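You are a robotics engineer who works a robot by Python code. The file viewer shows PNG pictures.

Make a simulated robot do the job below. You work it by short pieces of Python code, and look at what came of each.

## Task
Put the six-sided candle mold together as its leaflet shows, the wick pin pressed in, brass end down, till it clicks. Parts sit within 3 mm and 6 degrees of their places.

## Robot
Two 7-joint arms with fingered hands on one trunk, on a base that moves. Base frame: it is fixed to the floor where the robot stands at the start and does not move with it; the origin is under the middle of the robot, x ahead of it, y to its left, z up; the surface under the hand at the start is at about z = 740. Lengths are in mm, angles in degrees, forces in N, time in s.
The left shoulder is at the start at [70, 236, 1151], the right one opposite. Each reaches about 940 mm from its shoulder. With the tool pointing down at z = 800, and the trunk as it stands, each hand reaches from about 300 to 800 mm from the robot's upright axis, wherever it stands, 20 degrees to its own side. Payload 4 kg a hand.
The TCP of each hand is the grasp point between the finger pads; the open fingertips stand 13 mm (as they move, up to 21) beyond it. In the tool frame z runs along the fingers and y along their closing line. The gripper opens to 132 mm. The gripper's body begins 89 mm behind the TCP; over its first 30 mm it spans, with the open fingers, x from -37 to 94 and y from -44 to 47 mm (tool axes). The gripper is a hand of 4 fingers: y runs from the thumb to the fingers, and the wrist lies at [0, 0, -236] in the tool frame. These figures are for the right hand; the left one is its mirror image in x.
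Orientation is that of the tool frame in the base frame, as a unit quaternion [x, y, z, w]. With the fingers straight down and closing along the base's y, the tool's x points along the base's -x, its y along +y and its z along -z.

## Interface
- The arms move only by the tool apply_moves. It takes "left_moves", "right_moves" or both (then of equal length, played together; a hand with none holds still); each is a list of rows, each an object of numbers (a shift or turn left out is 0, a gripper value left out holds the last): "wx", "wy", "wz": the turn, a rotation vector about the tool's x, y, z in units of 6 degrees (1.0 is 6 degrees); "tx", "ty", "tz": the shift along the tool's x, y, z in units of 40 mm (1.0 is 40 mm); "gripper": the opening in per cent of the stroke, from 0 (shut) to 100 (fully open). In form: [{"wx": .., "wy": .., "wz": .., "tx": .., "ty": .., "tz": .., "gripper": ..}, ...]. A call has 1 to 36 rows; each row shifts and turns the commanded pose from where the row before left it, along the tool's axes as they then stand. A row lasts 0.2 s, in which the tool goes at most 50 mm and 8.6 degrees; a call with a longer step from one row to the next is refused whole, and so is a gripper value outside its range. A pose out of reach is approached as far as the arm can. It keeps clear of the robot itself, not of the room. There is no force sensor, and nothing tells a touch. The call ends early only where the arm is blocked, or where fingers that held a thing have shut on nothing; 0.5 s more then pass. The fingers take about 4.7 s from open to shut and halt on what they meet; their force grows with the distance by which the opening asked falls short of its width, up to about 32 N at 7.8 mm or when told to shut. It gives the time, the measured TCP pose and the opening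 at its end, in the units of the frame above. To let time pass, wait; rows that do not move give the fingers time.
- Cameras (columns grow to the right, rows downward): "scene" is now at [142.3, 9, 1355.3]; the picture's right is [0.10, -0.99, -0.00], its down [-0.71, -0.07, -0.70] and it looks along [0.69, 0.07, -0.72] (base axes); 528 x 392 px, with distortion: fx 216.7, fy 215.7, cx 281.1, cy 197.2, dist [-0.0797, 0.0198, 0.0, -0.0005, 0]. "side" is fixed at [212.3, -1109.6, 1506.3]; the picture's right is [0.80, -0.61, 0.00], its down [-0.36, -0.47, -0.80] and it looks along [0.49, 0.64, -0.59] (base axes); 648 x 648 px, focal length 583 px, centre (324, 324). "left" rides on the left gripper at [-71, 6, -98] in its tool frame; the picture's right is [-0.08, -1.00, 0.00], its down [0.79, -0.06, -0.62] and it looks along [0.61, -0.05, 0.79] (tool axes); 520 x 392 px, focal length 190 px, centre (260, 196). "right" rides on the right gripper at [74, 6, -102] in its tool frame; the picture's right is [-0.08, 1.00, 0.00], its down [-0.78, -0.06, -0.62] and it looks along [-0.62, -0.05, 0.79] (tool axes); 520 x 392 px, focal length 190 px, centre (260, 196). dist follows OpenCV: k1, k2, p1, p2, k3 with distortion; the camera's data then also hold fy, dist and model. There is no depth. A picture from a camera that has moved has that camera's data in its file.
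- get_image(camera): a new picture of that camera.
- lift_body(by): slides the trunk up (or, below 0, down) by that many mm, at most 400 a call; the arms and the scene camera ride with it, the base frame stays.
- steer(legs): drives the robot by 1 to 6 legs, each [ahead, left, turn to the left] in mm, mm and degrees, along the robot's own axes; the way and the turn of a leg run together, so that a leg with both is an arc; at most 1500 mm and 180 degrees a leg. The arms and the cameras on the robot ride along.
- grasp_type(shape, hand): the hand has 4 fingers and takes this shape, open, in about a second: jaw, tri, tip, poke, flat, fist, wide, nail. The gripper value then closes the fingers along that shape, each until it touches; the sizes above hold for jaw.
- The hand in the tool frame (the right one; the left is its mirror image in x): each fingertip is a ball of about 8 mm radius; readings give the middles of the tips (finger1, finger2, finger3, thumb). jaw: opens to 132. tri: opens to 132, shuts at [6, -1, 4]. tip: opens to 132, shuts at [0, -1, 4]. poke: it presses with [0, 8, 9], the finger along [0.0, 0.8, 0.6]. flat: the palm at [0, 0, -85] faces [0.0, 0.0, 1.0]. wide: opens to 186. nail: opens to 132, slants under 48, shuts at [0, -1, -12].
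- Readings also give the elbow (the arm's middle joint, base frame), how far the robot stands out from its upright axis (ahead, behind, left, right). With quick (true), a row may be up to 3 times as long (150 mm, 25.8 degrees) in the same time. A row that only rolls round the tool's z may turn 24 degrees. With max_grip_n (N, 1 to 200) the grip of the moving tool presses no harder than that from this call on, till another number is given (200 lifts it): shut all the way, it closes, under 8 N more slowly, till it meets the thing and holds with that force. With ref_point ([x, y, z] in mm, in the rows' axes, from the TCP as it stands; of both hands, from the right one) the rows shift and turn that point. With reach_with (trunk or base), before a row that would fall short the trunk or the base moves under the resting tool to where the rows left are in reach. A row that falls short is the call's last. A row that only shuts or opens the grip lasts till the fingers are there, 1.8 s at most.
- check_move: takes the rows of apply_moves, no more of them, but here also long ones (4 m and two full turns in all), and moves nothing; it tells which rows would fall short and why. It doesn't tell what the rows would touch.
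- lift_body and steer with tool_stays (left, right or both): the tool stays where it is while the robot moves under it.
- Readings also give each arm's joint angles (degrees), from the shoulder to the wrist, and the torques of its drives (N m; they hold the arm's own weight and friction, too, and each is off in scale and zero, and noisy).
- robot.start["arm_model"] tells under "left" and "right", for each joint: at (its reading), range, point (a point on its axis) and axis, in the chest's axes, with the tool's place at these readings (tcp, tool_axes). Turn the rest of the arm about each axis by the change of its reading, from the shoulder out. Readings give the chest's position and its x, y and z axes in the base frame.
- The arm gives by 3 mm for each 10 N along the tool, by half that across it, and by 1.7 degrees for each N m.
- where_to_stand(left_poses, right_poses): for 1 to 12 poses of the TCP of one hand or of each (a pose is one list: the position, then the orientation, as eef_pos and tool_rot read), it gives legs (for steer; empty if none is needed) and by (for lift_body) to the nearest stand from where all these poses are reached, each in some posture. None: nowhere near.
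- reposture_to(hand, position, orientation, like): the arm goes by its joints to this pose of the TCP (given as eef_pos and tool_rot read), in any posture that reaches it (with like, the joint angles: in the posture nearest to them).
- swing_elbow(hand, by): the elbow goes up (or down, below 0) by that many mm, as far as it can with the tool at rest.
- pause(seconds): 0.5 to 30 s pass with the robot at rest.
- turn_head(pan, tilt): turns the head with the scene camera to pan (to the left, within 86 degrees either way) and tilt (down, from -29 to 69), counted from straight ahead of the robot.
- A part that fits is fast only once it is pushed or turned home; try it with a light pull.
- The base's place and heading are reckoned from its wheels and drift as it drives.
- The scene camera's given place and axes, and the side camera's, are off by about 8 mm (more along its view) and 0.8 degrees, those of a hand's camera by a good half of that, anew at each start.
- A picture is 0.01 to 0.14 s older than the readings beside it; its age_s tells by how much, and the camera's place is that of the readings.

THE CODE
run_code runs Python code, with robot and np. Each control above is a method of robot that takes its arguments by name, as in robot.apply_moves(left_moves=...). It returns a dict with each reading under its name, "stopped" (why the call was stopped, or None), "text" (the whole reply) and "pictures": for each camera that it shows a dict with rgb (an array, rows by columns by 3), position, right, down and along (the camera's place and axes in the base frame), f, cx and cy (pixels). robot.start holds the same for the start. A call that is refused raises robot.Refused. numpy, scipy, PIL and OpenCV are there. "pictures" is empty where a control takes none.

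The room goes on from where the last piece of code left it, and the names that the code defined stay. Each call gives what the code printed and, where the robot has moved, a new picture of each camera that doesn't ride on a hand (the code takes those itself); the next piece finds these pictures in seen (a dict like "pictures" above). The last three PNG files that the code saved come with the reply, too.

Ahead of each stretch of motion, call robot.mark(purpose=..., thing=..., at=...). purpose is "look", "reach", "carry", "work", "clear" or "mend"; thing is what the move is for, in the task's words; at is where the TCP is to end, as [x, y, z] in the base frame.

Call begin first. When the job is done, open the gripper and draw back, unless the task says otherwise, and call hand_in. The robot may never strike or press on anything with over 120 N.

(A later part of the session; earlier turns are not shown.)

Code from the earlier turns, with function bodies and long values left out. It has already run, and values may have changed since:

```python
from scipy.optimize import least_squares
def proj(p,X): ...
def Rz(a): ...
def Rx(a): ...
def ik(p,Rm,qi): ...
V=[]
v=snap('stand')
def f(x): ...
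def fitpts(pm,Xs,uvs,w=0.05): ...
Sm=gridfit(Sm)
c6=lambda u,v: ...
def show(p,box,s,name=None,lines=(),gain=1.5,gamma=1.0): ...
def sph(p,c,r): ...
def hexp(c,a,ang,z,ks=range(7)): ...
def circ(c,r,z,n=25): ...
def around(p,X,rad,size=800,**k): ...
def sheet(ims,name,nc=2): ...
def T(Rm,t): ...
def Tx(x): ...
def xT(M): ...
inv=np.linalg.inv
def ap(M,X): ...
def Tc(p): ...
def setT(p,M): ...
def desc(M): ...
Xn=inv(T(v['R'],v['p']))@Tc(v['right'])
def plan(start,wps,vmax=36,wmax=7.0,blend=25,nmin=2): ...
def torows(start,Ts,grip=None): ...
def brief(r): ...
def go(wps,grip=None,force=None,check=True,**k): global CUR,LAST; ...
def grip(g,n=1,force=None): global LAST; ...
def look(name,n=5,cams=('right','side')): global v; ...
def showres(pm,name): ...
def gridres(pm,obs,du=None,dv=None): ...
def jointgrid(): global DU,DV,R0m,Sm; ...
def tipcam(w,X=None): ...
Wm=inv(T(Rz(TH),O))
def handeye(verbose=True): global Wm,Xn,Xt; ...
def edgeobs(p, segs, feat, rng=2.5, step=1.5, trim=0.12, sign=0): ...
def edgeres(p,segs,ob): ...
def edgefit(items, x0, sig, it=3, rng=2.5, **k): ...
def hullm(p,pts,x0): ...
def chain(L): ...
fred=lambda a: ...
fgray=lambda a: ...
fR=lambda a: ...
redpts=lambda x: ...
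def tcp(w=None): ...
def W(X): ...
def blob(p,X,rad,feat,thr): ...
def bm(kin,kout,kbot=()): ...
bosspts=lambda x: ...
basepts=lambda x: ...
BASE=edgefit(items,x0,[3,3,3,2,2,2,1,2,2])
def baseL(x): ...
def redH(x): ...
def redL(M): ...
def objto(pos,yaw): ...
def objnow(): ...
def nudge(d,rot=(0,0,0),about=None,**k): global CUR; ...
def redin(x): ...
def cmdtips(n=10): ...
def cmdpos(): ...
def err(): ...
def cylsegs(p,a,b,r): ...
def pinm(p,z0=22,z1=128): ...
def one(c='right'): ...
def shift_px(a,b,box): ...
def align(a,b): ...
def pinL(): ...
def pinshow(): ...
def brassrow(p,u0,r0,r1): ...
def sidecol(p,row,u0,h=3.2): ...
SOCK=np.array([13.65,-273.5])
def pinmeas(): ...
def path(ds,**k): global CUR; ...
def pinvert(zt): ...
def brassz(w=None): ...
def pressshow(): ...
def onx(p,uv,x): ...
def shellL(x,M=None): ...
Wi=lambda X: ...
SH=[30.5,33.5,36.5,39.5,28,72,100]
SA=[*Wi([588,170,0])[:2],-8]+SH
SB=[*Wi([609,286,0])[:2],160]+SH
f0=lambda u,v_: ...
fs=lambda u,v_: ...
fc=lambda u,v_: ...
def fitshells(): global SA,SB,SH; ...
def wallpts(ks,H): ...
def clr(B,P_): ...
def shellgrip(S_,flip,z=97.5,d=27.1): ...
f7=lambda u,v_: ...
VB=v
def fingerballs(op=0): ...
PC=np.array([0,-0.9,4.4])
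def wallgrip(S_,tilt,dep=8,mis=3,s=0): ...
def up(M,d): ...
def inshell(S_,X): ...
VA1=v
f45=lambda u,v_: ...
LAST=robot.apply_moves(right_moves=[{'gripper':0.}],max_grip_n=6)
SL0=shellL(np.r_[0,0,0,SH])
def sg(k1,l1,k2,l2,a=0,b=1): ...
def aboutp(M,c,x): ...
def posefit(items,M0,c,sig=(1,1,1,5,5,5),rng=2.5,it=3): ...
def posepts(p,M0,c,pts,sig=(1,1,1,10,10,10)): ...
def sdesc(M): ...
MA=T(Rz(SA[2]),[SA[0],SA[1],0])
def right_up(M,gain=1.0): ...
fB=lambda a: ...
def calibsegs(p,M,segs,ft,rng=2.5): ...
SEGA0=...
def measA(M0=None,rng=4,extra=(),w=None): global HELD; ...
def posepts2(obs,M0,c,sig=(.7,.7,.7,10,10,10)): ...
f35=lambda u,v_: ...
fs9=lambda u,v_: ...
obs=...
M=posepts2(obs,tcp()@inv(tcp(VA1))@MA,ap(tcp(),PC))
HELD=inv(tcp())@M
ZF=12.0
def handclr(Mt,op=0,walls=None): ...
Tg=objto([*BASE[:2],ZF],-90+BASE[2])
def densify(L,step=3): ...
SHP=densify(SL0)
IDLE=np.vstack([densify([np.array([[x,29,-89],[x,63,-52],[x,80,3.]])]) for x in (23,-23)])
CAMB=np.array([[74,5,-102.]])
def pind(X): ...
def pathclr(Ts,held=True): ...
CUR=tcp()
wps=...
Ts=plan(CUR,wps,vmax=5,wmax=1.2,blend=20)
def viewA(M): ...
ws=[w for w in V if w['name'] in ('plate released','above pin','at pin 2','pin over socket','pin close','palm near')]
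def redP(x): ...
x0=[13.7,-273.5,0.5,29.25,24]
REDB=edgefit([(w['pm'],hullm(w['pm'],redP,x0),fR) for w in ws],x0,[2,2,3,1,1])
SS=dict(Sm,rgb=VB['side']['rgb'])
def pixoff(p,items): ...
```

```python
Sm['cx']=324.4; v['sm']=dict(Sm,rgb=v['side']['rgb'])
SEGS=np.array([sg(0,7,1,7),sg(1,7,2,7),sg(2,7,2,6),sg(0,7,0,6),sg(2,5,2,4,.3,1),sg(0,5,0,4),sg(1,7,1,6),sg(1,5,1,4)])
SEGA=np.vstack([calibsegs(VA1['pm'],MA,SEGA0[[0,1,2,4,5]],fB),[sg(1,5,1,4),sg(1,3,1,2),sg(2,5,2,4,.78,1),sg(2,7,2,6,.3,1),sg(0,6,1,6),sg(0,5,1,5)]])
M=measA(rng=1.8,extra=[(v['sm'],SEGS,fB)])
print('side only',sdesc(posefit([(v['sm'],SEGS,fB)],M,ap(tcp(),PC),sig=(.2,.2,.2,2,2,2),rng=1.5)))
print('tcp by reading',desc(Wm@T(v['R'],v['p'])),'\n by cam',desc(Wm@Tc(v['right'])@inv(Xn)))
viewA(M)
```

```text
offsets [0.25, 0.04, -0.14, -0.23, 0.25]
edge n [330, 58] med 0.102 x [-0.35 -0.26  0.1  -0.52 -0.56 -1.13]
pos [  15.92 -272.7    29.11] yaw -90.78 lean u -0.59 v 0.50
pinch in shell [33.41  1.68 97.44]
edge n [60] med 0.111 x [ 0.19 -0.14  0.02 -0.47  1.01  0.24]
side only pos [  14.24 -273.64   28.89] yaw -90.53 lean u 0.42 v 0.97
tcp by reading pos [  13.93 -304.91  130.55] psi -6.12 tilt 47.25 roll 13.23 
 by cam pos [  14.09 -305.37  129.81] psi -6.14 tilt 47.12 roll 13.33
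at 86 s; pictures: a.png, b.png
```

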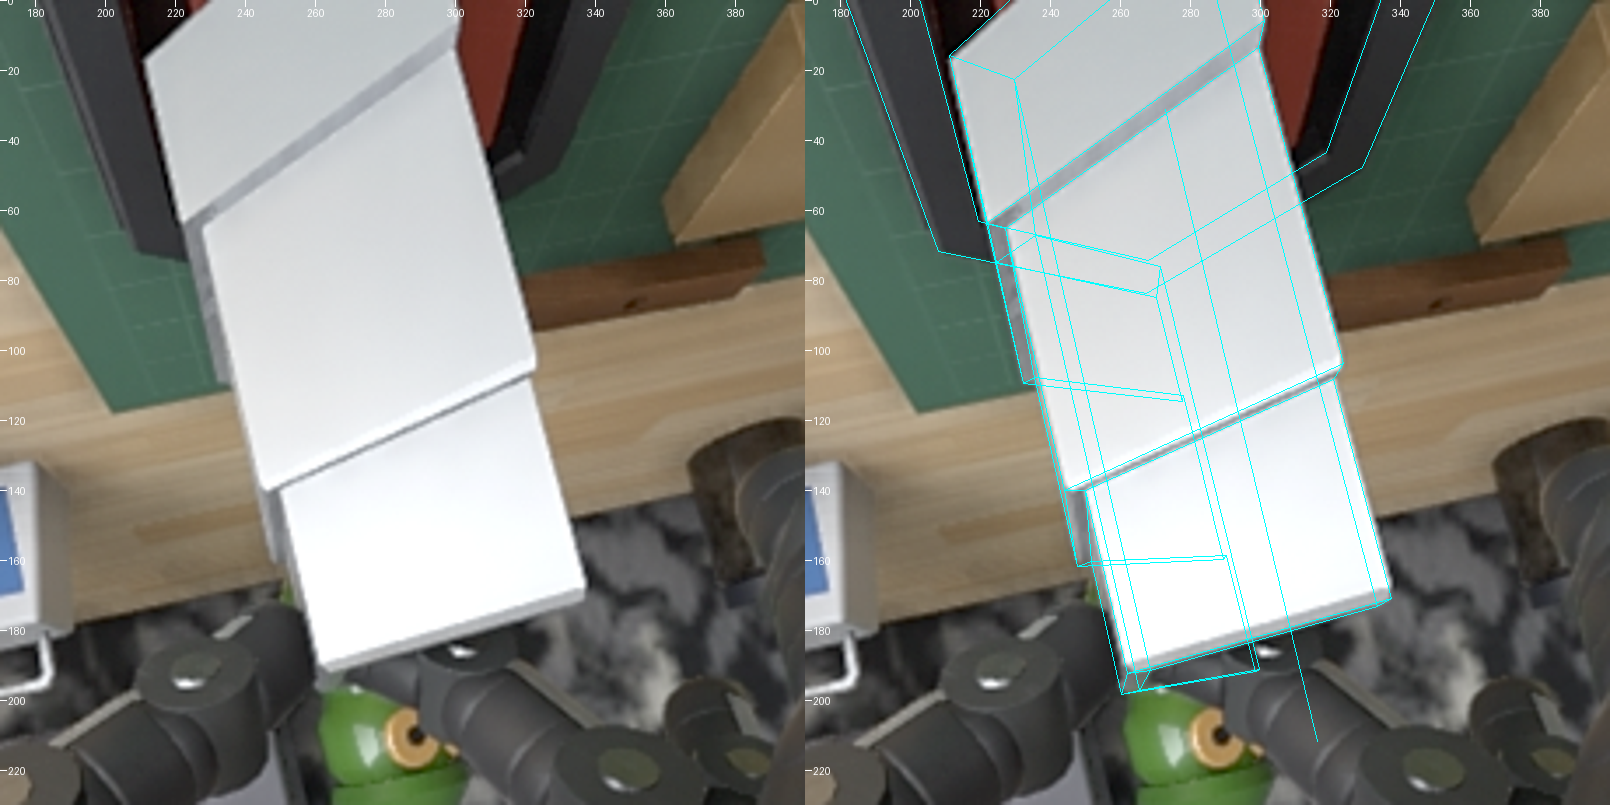

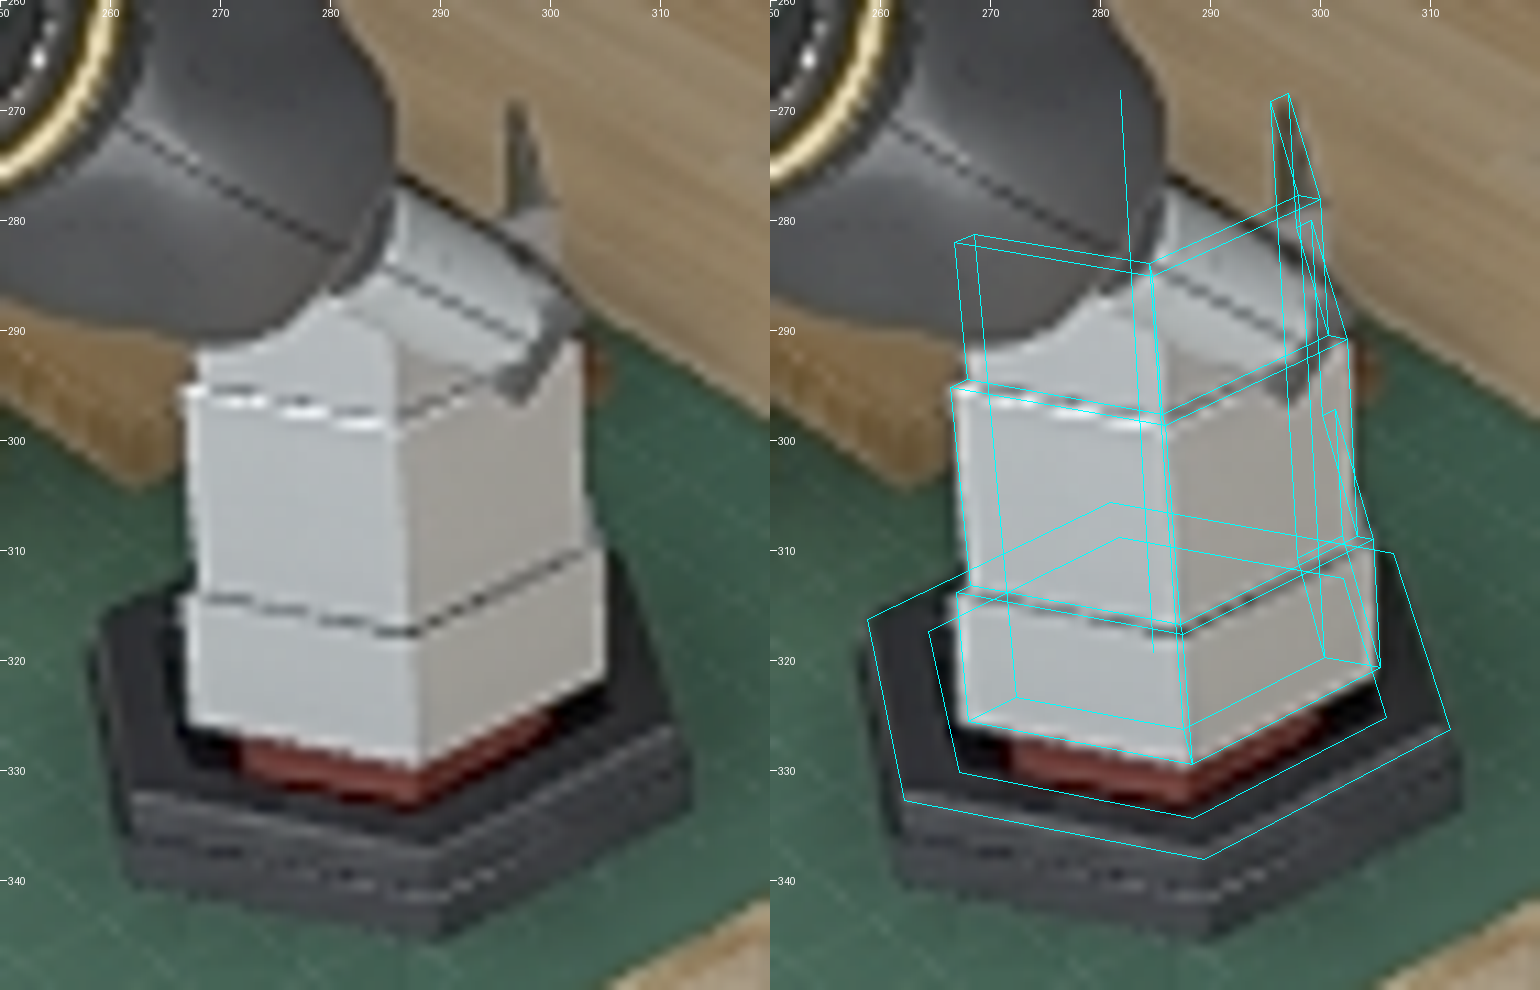

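```python
Mest=T(Rx(-0.6)@Rz(-90.6),[15.0,-272.9,29.0]); HELD=inv(tcp())@Mest; H0=HELD.copy()
CUR=tcp()
go([objto([13.4,-274.3,27.5],-89.3),objto([13.4,-274.3,21.0],-89.3)],vmax=3,wmax=1,blend=0,check=False)
look('A at rim'); err(); print('rigid',sdesc(tcp()@H0))
M=measA(rng=2.5,extra=[(v['sm'],SEGS,fB)])
print('side only',sdesc(posefit([(v['sm'],SEGS,fB)],M,ap(tcp(),PC),sig=(.2,.2,.2,2,2,2),rng=1.5)),handclr(tcp()))
viewA(M)
```

```text
t 87.5 stopped None pos [761.4, -279.2, 871.4] gap 1.4 tips [[23.4, 78.2, 3.6], [0.1, 8.1, 4.7], [-23.6, 77.2, 3.6], [0.0, -7.5, 2.8]] 
 q [86.7, 102.1, -123.0, 115.4, -6.1, -13.1, 5.5] tq [7.31, 0.62, 9.31, 0.19, 1.77, -0.29, -0.14] chest [167.5, 89.5, 1249.7]
grid n 29 med res px 0.042
vs guess [ 0.3   0.05  2.66 -0.14 -0.01 -0.01]
tcp by grid pos [  12.22 -306.94  123.05] psi -5.58 tilt 46.89 roll 14.06 | cam in tool [ 1.57 -0.5  -1.44 -0.21  0.15  0.04]
actual-cmd [0.27 1.57 0.55]
rigid pos [  13.54 -273.5    22.55] yaw -89.36 lean u 0.06 v -0.12
edge n [331, 58] med 0.086 x [-0.3  -0.04  0.1  -0.47 -0.5  -0.05]
pos [  14.13 -274.34   22.37] yaw -89.41 lean u -0.45 v 0.35
pinch in shell [33.35  1.78 97.4 ]
edge n [58] med 0.076 x [ 0.17 -0.11  0.01  0.02  0.46 -0.02]
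side only pos [  13.52 -274.42   22.4 ] yaw -89.42 lean u 0.02 v 0.34 [np.float64(5.2), np.float64(32.9)]
at 88 s; pictures: scene, side, a.png, b.png
```

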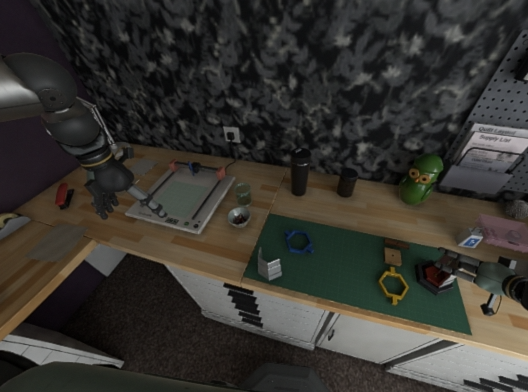

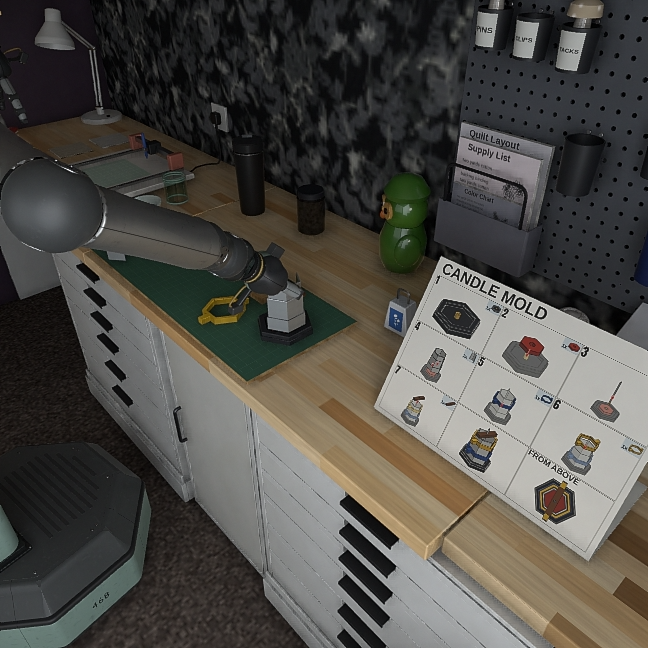

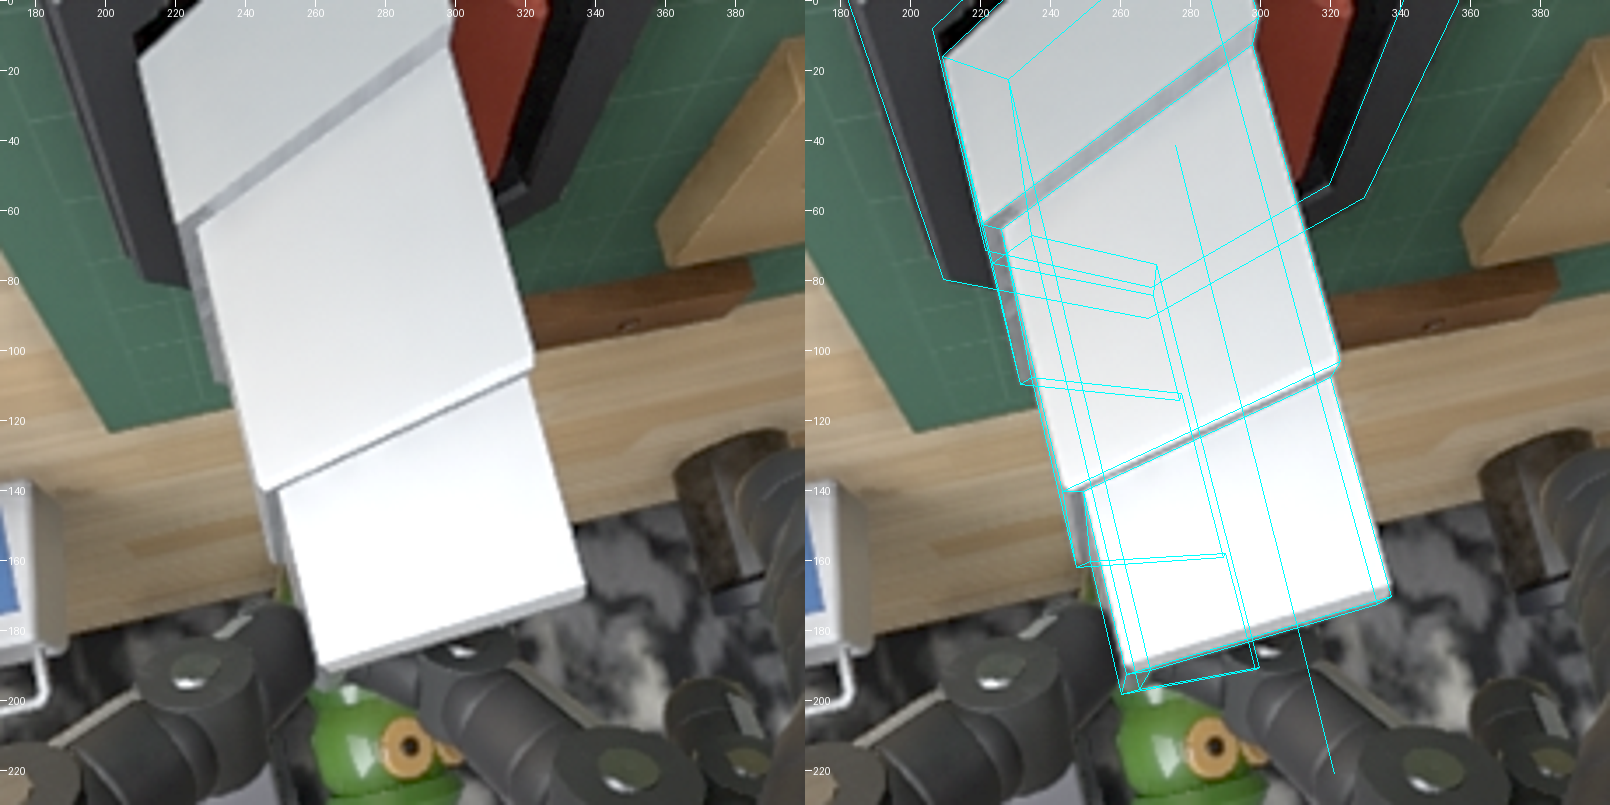

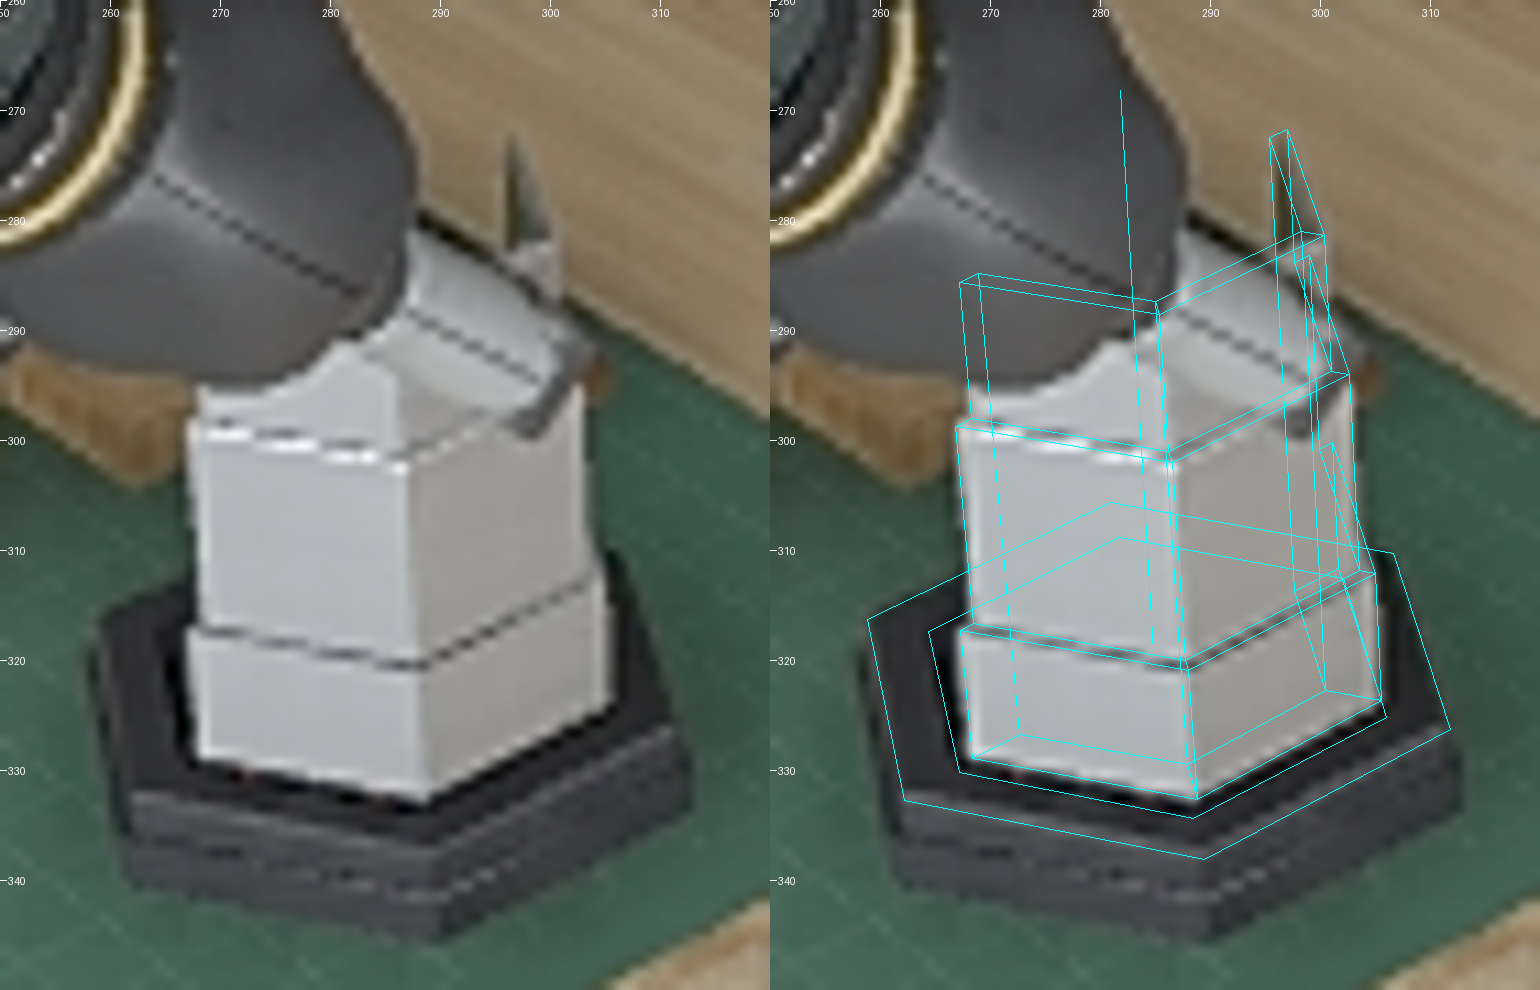

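```python
H0=HELD.copy()
path([[0,1.3,-1.2],[0,1.3,-6.5]],vmax=2.5)
look('A in groove'); err(); print('rigid',sdesc(tcp()@H0))
SEGS2=SEGS[2:]; SEGS2=np.array([sg(2,7,2,6,.3,1),sg(0,7,0,6,.3,1),sg(2,5,2,4,.3,1),sg(0,5,0,4),sg(1,7,1,6,.3,1),sg(1,5,1,4)])
SEGA=np.delete(SEGA,3,0)
M=measA(rng=2.5,extra=[(v['sm'],SEGS2,fB)]); print(handclr(tcp()))
viewA(M)
```

```text
t 88.8 stopped None pos [761.1, -278.6, 865.0] gap 1.4 tips [[23.4, 78.2, 3.6], [0.1, 8.1, 4.7], [-23.6, 77.2, 3.6], [0.0, -7.5, 2.8]] 
 q [86.2, 101.3, -123.9, 114.9, -4.5, -13.2, 5.3] tq [6.5, 0.34, 9.85, 0.7, 1.79, -0.09, -0.06] chest [167.5, 89.5, 1249.7]
grid n 28 med res px 0.028
vs guess [-0.3  -1.37 -1.99  0.13 -0.01  0.02]
tcp by grid pos [  11.81 -306.17  116.66] psi -5.61 tilt 46.87 roll 13.99 | cam in tool [-0.88 -0.19 -0.96 -0.11  0.03  0.04]
actual-cmd [-0.24  0.9   0.66]
rigid pos [  13.73 -273.64   15.95] yaw -89.48 lean u -0.42 v 0.40
edge n [322, 36] med 0.081 x [ 0.2   0.05 -0.12  0.22  0.38 -0.14]
pos [  13.36 -273.23   15.96] yaw -89.62 lean u -0.04 v 0.18
pinch in shell [33.39  1.58 97.52]
[np.float64(4.9), np.float64(32.1)]
at 89 s; pictures: scene, side, a.png, b.png
```

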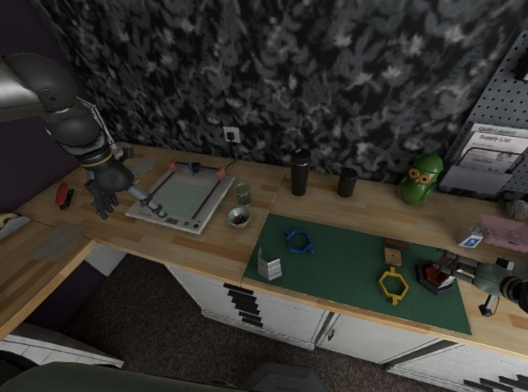

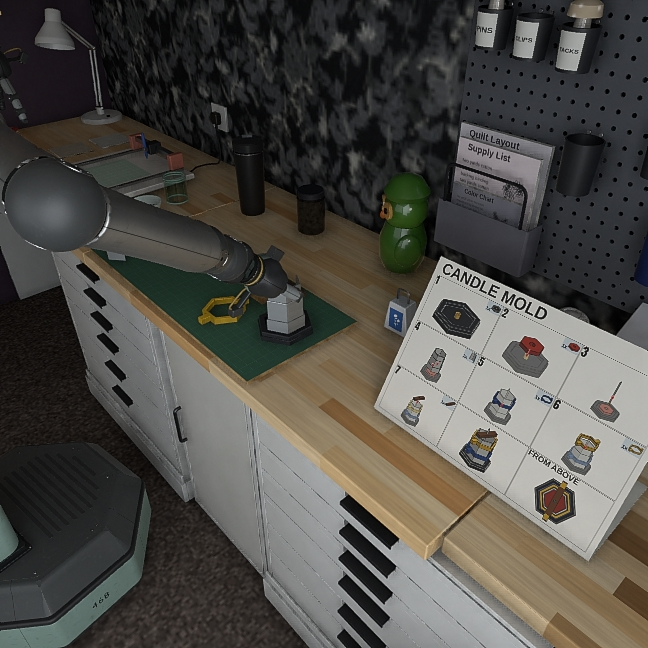

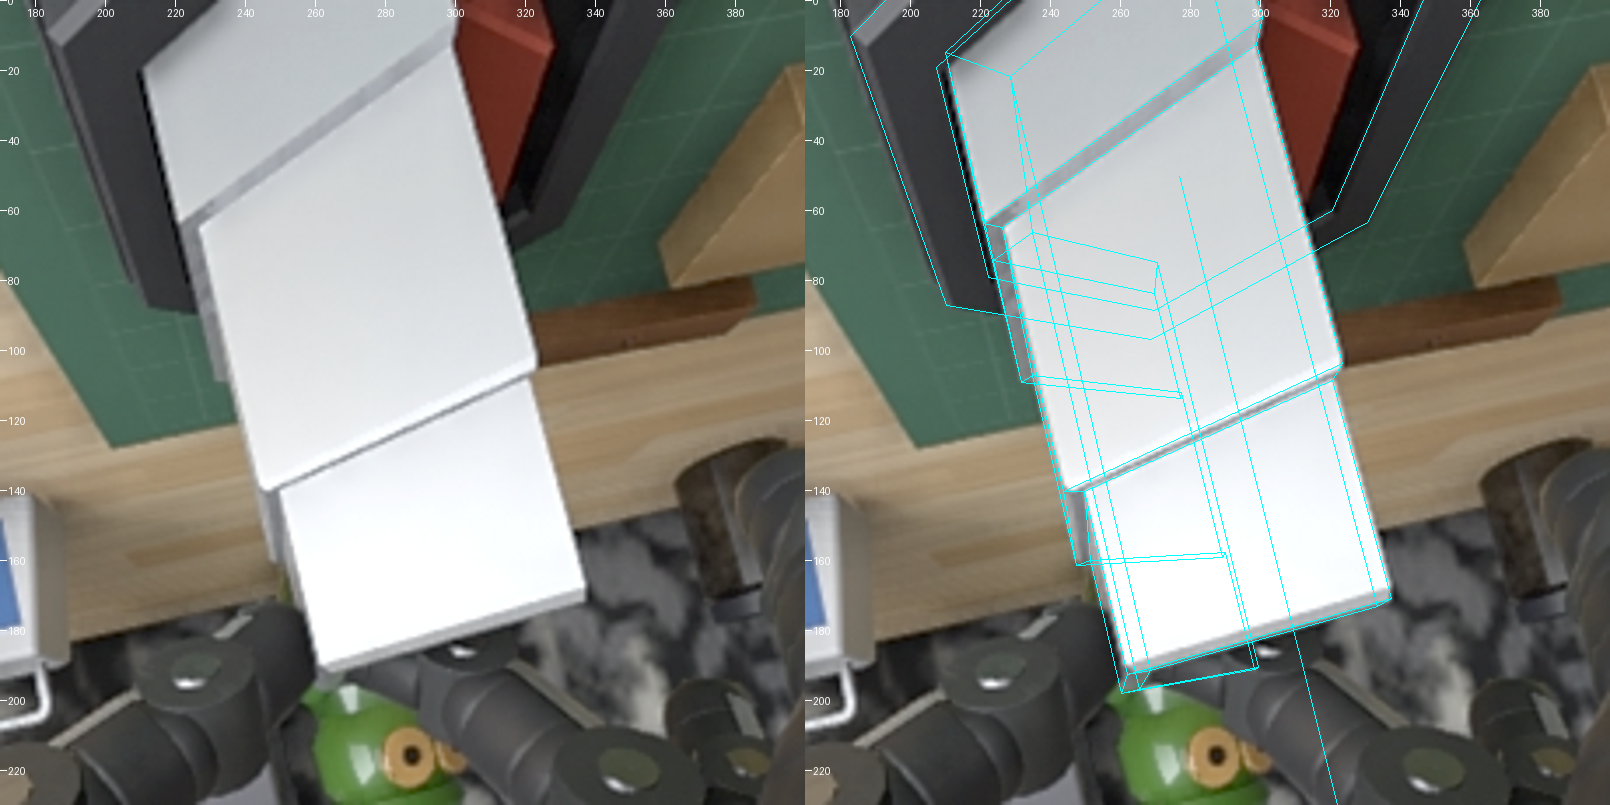

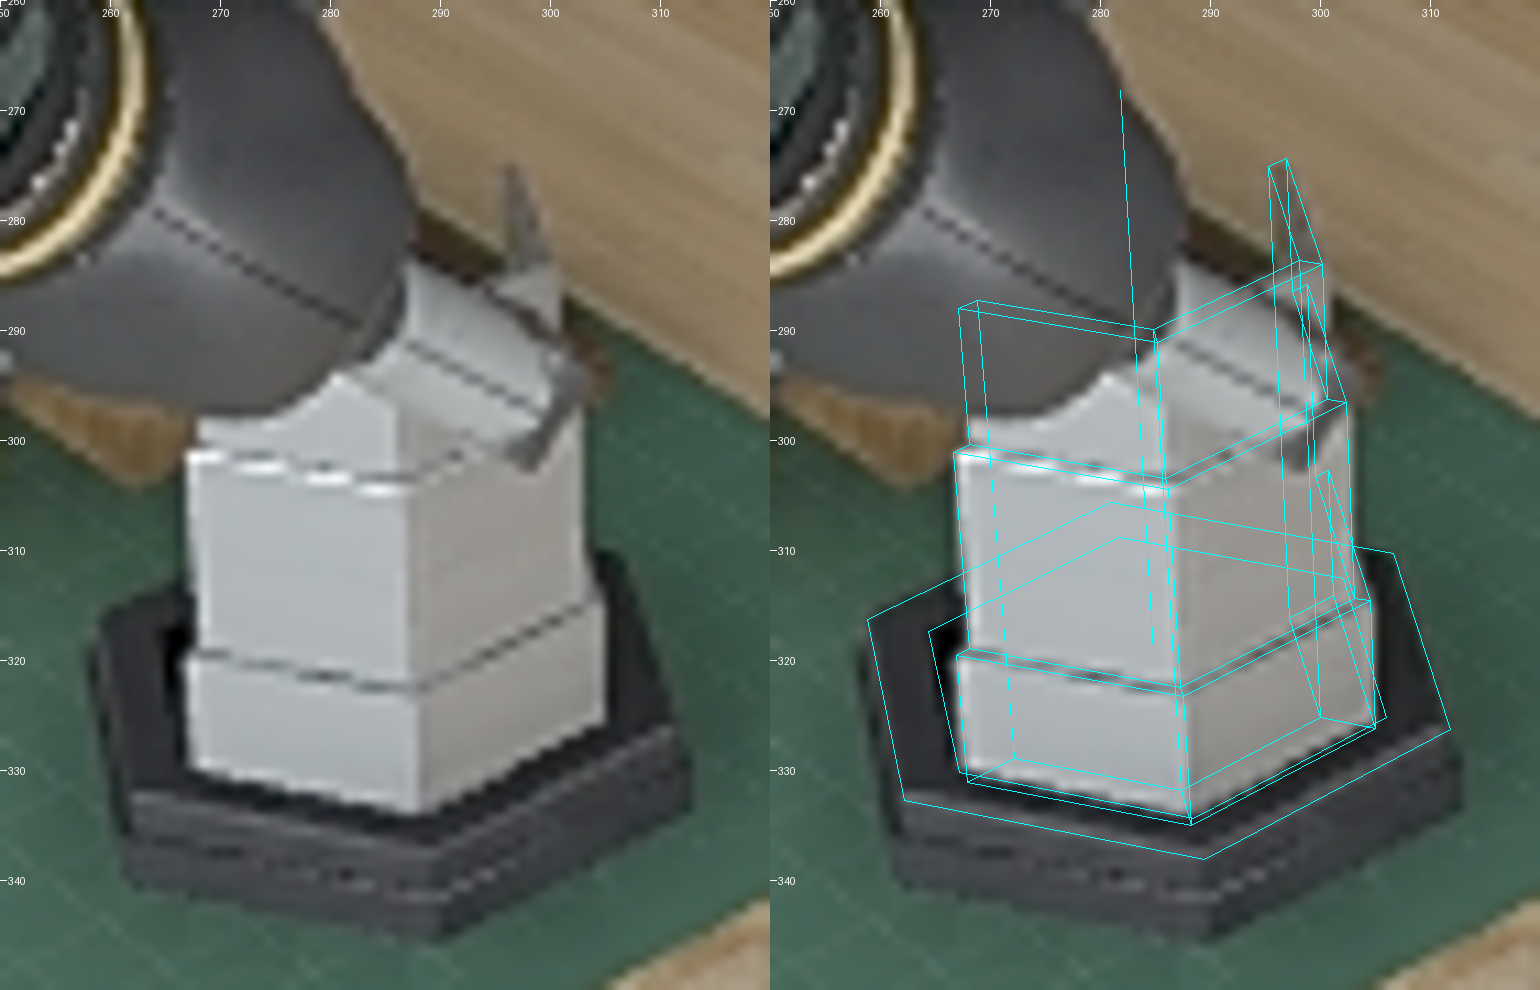

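```python
H0=HELD.copy()
path([[0,-0.5,-4.6]],vmax=2.5)
look('A seated'); err(); print('rigid',sdesc(tcp()@H0))
M=measA(rng=2.5,extra=[(v['sm'],SEGS2,fB)]); print(handclr(tcp()))
viewA(M)
MAp=M
def wallclr(Mt,op,Ms):
    Pw=np.vstack([ap(m,WALLP) for m in Ms]); out=[]
    for B in fingerballs(op): out.append(round(float(clr(np.c_[ap(Mt,B[:,:3]),B[:,3]],Pw)),1))
    return out
WALLP=wallpts([0,1,2],SH[6])@Rz(-90).T
for d in ([0,0,0],[-2,-1,0],[-3,-1,3],[-5,-1,10],[-12,-1,25]):
    print(d,[(op,handclr(up(tcp(),d),op),wallclr(up(tcp(),d),op,[MAp])) for op in (0,4,7)])
```

```text
t 89.9 stopped None pos [761.8, -279.3, 860.8] gap 1.4 tips [[23.4, 78.2, 3.6], [0.1, 8.1, 4.7], [-23.6, 77.2, 3.6], [0.0, -7.5, 2.8]] 
 q [85.8, 100.7, -124.6, 114.3, -3.2, -13.0, 5.2] tq [4.66, 1.35, 7.75, 0.13, 0.9, -0.28, -0.1] chest [167.2, 89.8, 1249.8]
grid n 28 med res px 0.037
vs guess [ 0.12  0.54  0.48 -0.17  0.18  0.09]
tcp by grid pos [  11.87 -307.06  112.52] psi -5.60 tilt 47.07 roll 14.09 | cam in tool [ 0.5  -0.69 -1.27  0.13  0.01  0.08]
actual-cmd [-0.27  0.45  1.26]
rigid pos [  13.74 -274.04   11.86] yaw -89.55 lean u -0.25 v 0.14
edge n [320, 36] med 0.08 x [ 0.07  0.1   0.28  0.39  0.26 -0.1 ]
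pos [  13.42 -273.27   12.37] yaw -89.65 lean u 0.01 v -0.25
pinch in shell [33.49  1.51 97.24]
[np.float64(5.5), np.float64(33.0)]
[0, 0, 0] [(0, [np.float64(5.5), np.float64(33.0)], [-1.2, 1.7]), (4, [np.float64(3.0), np.float64(37.0)], [2.8, 5.6]), (7, [np.float64(0.9), np.float64(39.9)], [5.7, 8.5])]
[-2, -1, 0] [(0, [np.float64(7.7), np.float64(34.0)], [-2.1, 2.6]), (4, [np.float64(5.2), np.float64(37.9)], [1.8, 6.5]), (7, [np.float64(3.0), np.float64(40.9)], [4.7, 9.5])]
[-3, -1, 3] [(0, [np.float64(8.4), np.float64(34.0)], [-2.0, 2.6]), (4, [np.float64(5.9), np.float64(37.9)], [1.8, 6.5]), (7, [np.float64(3.7), np.float64(40.9)], [4.7, 9.5])]
[-5, -1, 10] [(0, [np.float64(10.0), np.float64(34.1)], [-1.2, 2.5]), (4, [np.float64(7.2), np.float64(38.0)], [2.6, 6.5]), (7, [np.float64(5.1), np.float64(40.9)], [5.5, 9.4])]
[-12, -1, 25] [(0, [np.float64(14.8), np.float64(35.0)], [11.3, 10.2]), (4, [np.float64(12.0), np.float64(38.8)], [13.4, 12.3]), (7, [np.float64(9.9), np.float64(41.7)], [14.7, 14.2])]
at 90 s; pictures: scene, side, a.png, b.png
```

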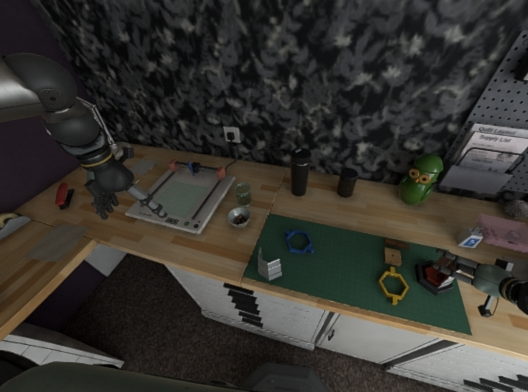

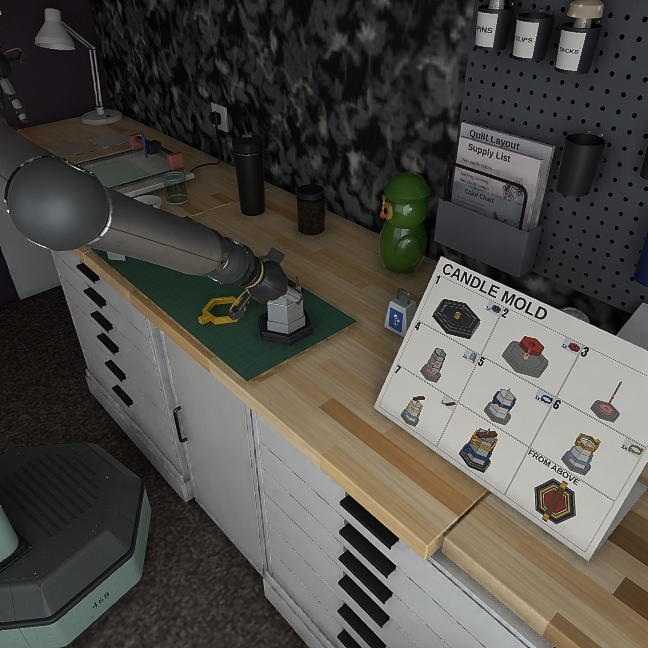

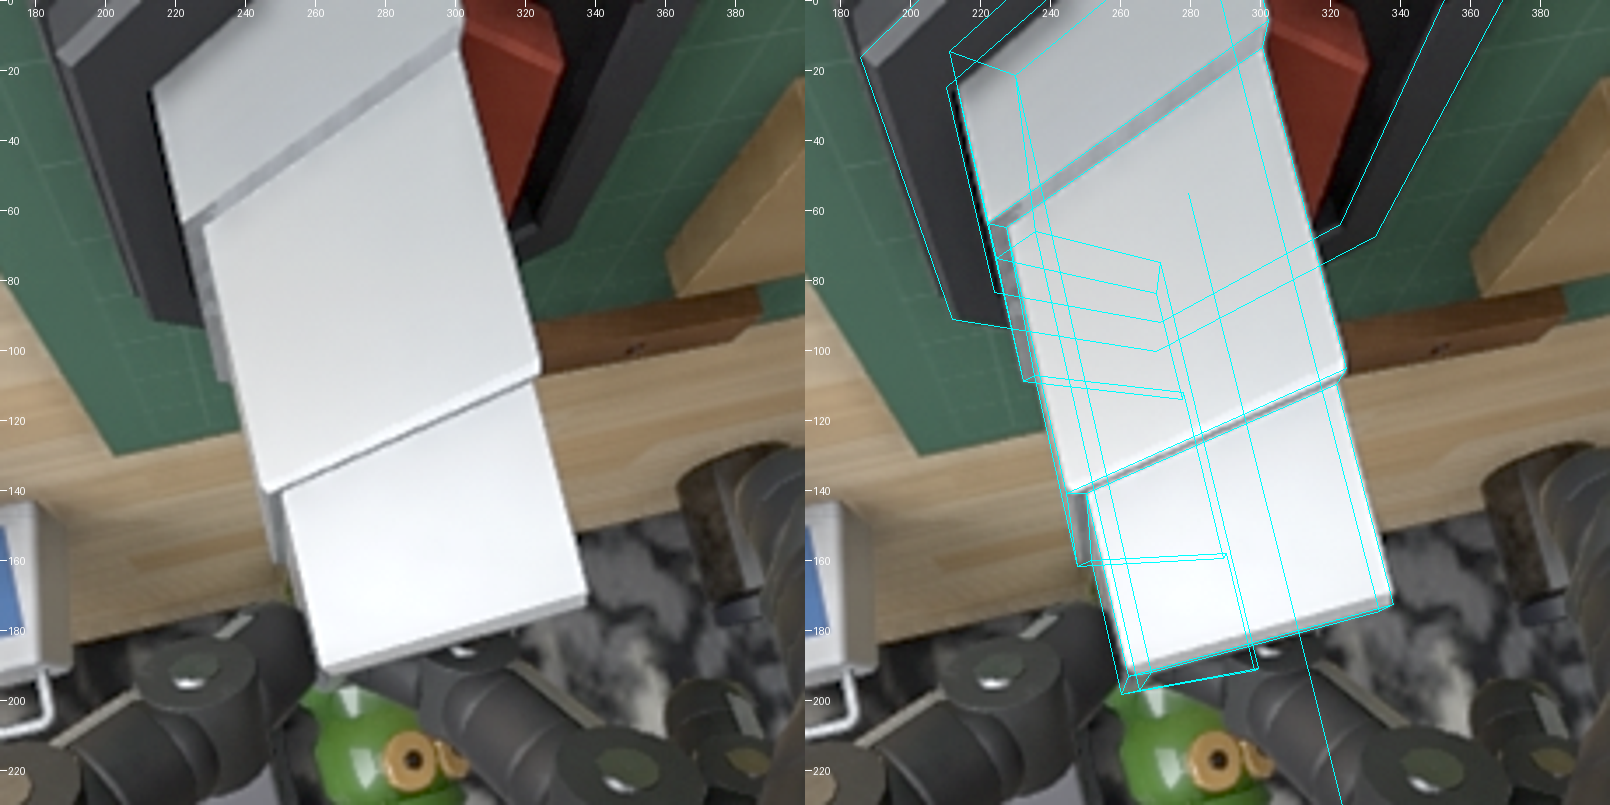

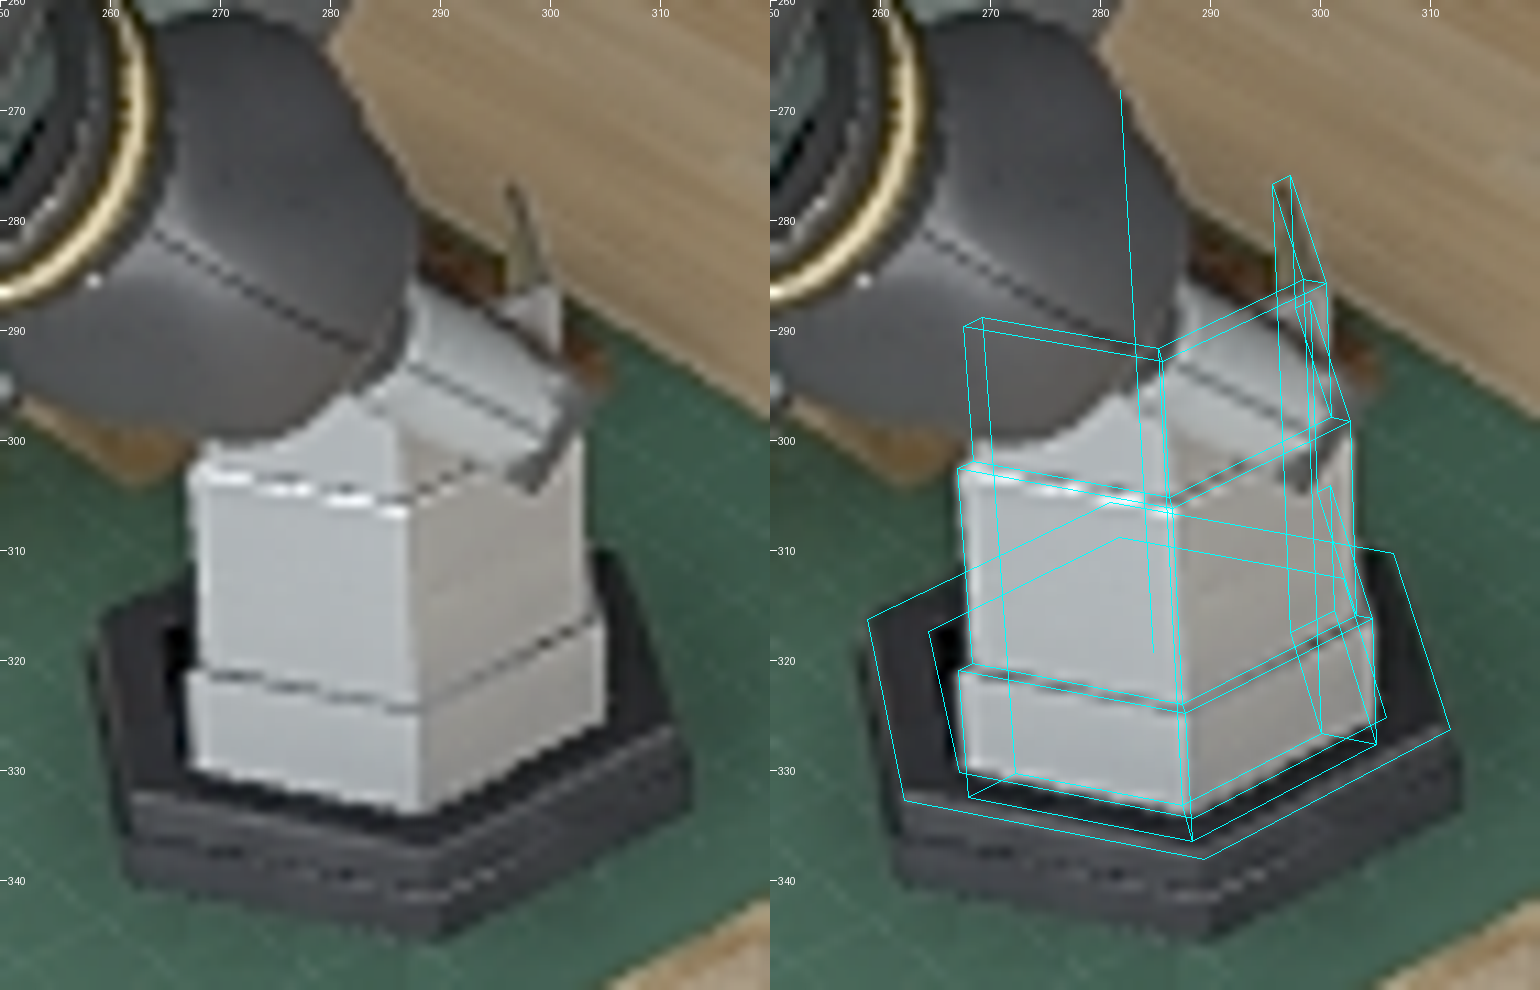

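```python
robot.mark(purpose='clear',thing='first shell half',at=W([-30,-308,210]))
grip(9.6,force=200)
look('A released',n=3)
M=measA(rng=2.5,extra=[(v['sm'],SEGS2,fB)]); MAp=M
print(handclr(tcp(),5),wallclr(tcp(),4,[MAp]))
viewA(M)
GB=wallgrip(SB,-48); print(desc(GB))
# joint solutions for the second half
def ikm(Mt,qi):
    r=LAST; Cw=T(np.array(r['chest axes']).T,r['chest position']); X=inv(Cw)@inv(Wm)@Mt; return ik(X[:3,3],X[:3,:3],np.array(qi,float))
print(ikm(GB,[90,30,-120,110,-15,0,-150]))
print(ikm(up(wallgrip([*BASE[:2],90.2],-48),[0,0,12]),[90,70,-120,110,-15,0,-150]))
X=up(wallgrip([*BASE[:2],90.2],-48),[0,0,12]); X[:3,:3]=Rx(-8)@X[:3,:3]; print(ikm(X,[90,70,-120,110,-15,0,-150]))
```

```text
t 91.4 stopped None pos [759.7, -279.0, 860.9] gap 13.0 tips [[23.0, 97.3, -7.3], [0.0, 13.6, 5.5], [-22.3, 94.2, -6.0], [-0.6, -15.1, 2.9]] 
 q [85.7, 100.6, -124.7, 114.2, -3.2, -13.0, 5.2] tq [6.63, 0.59, 8.44, 0.69, 1.35, -0.28, -0.12] chest [167.3, 89.6, 1249.7]
grid n 28 med res px 0.028
vs guess [-0.14  1.13  0.74  0.08 -0.16 -0.08]
tcp by grid pos [  11.51 -307.09  111.22] psi -5.61 tilt 46.93 roll 14.05 | cam in tool [ 1.5  -0.97  0.83 -0.15  0.06  0.03]
edge n [263, 35] med 0.151 x [ 0.43  0.71 -0.89 -0.46  0.7   0.29]
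pos [  11.9  -273.41    9.93] yaw -89.39 lean u 0.86 v 0.23
pinch in shell [34.21  1.06 98.13]
[np.float64(2.6), np.float64(38.0)] [2.0, 6.3]
pos [-123.84  284.83  100.1 ] psi -110.03 tilt -48.00 roll 3.00
(array([  93.21,   15.24, -135.51,  117.02,    0.84,  -38.59, -168.09]), np.float64(0.003872804348099357), np.float64(3.9132357715091928))
(array([  93.97,   88.87, -136.23,  124.99,   -1.04,  -45.89, -172.  ]), np.float64(0.41304603831072845), np.float64(2.8421709430404007e-13))
(array([ 103.15,   83.15, -147.  ,  125.73,   -1.92,  -55.03, -172.  ]), np.float64(2.2640294154449294), np.float64(2.8421709430404007e-13))
at 91 s; pictures: scene, side, a.png, b.png
```

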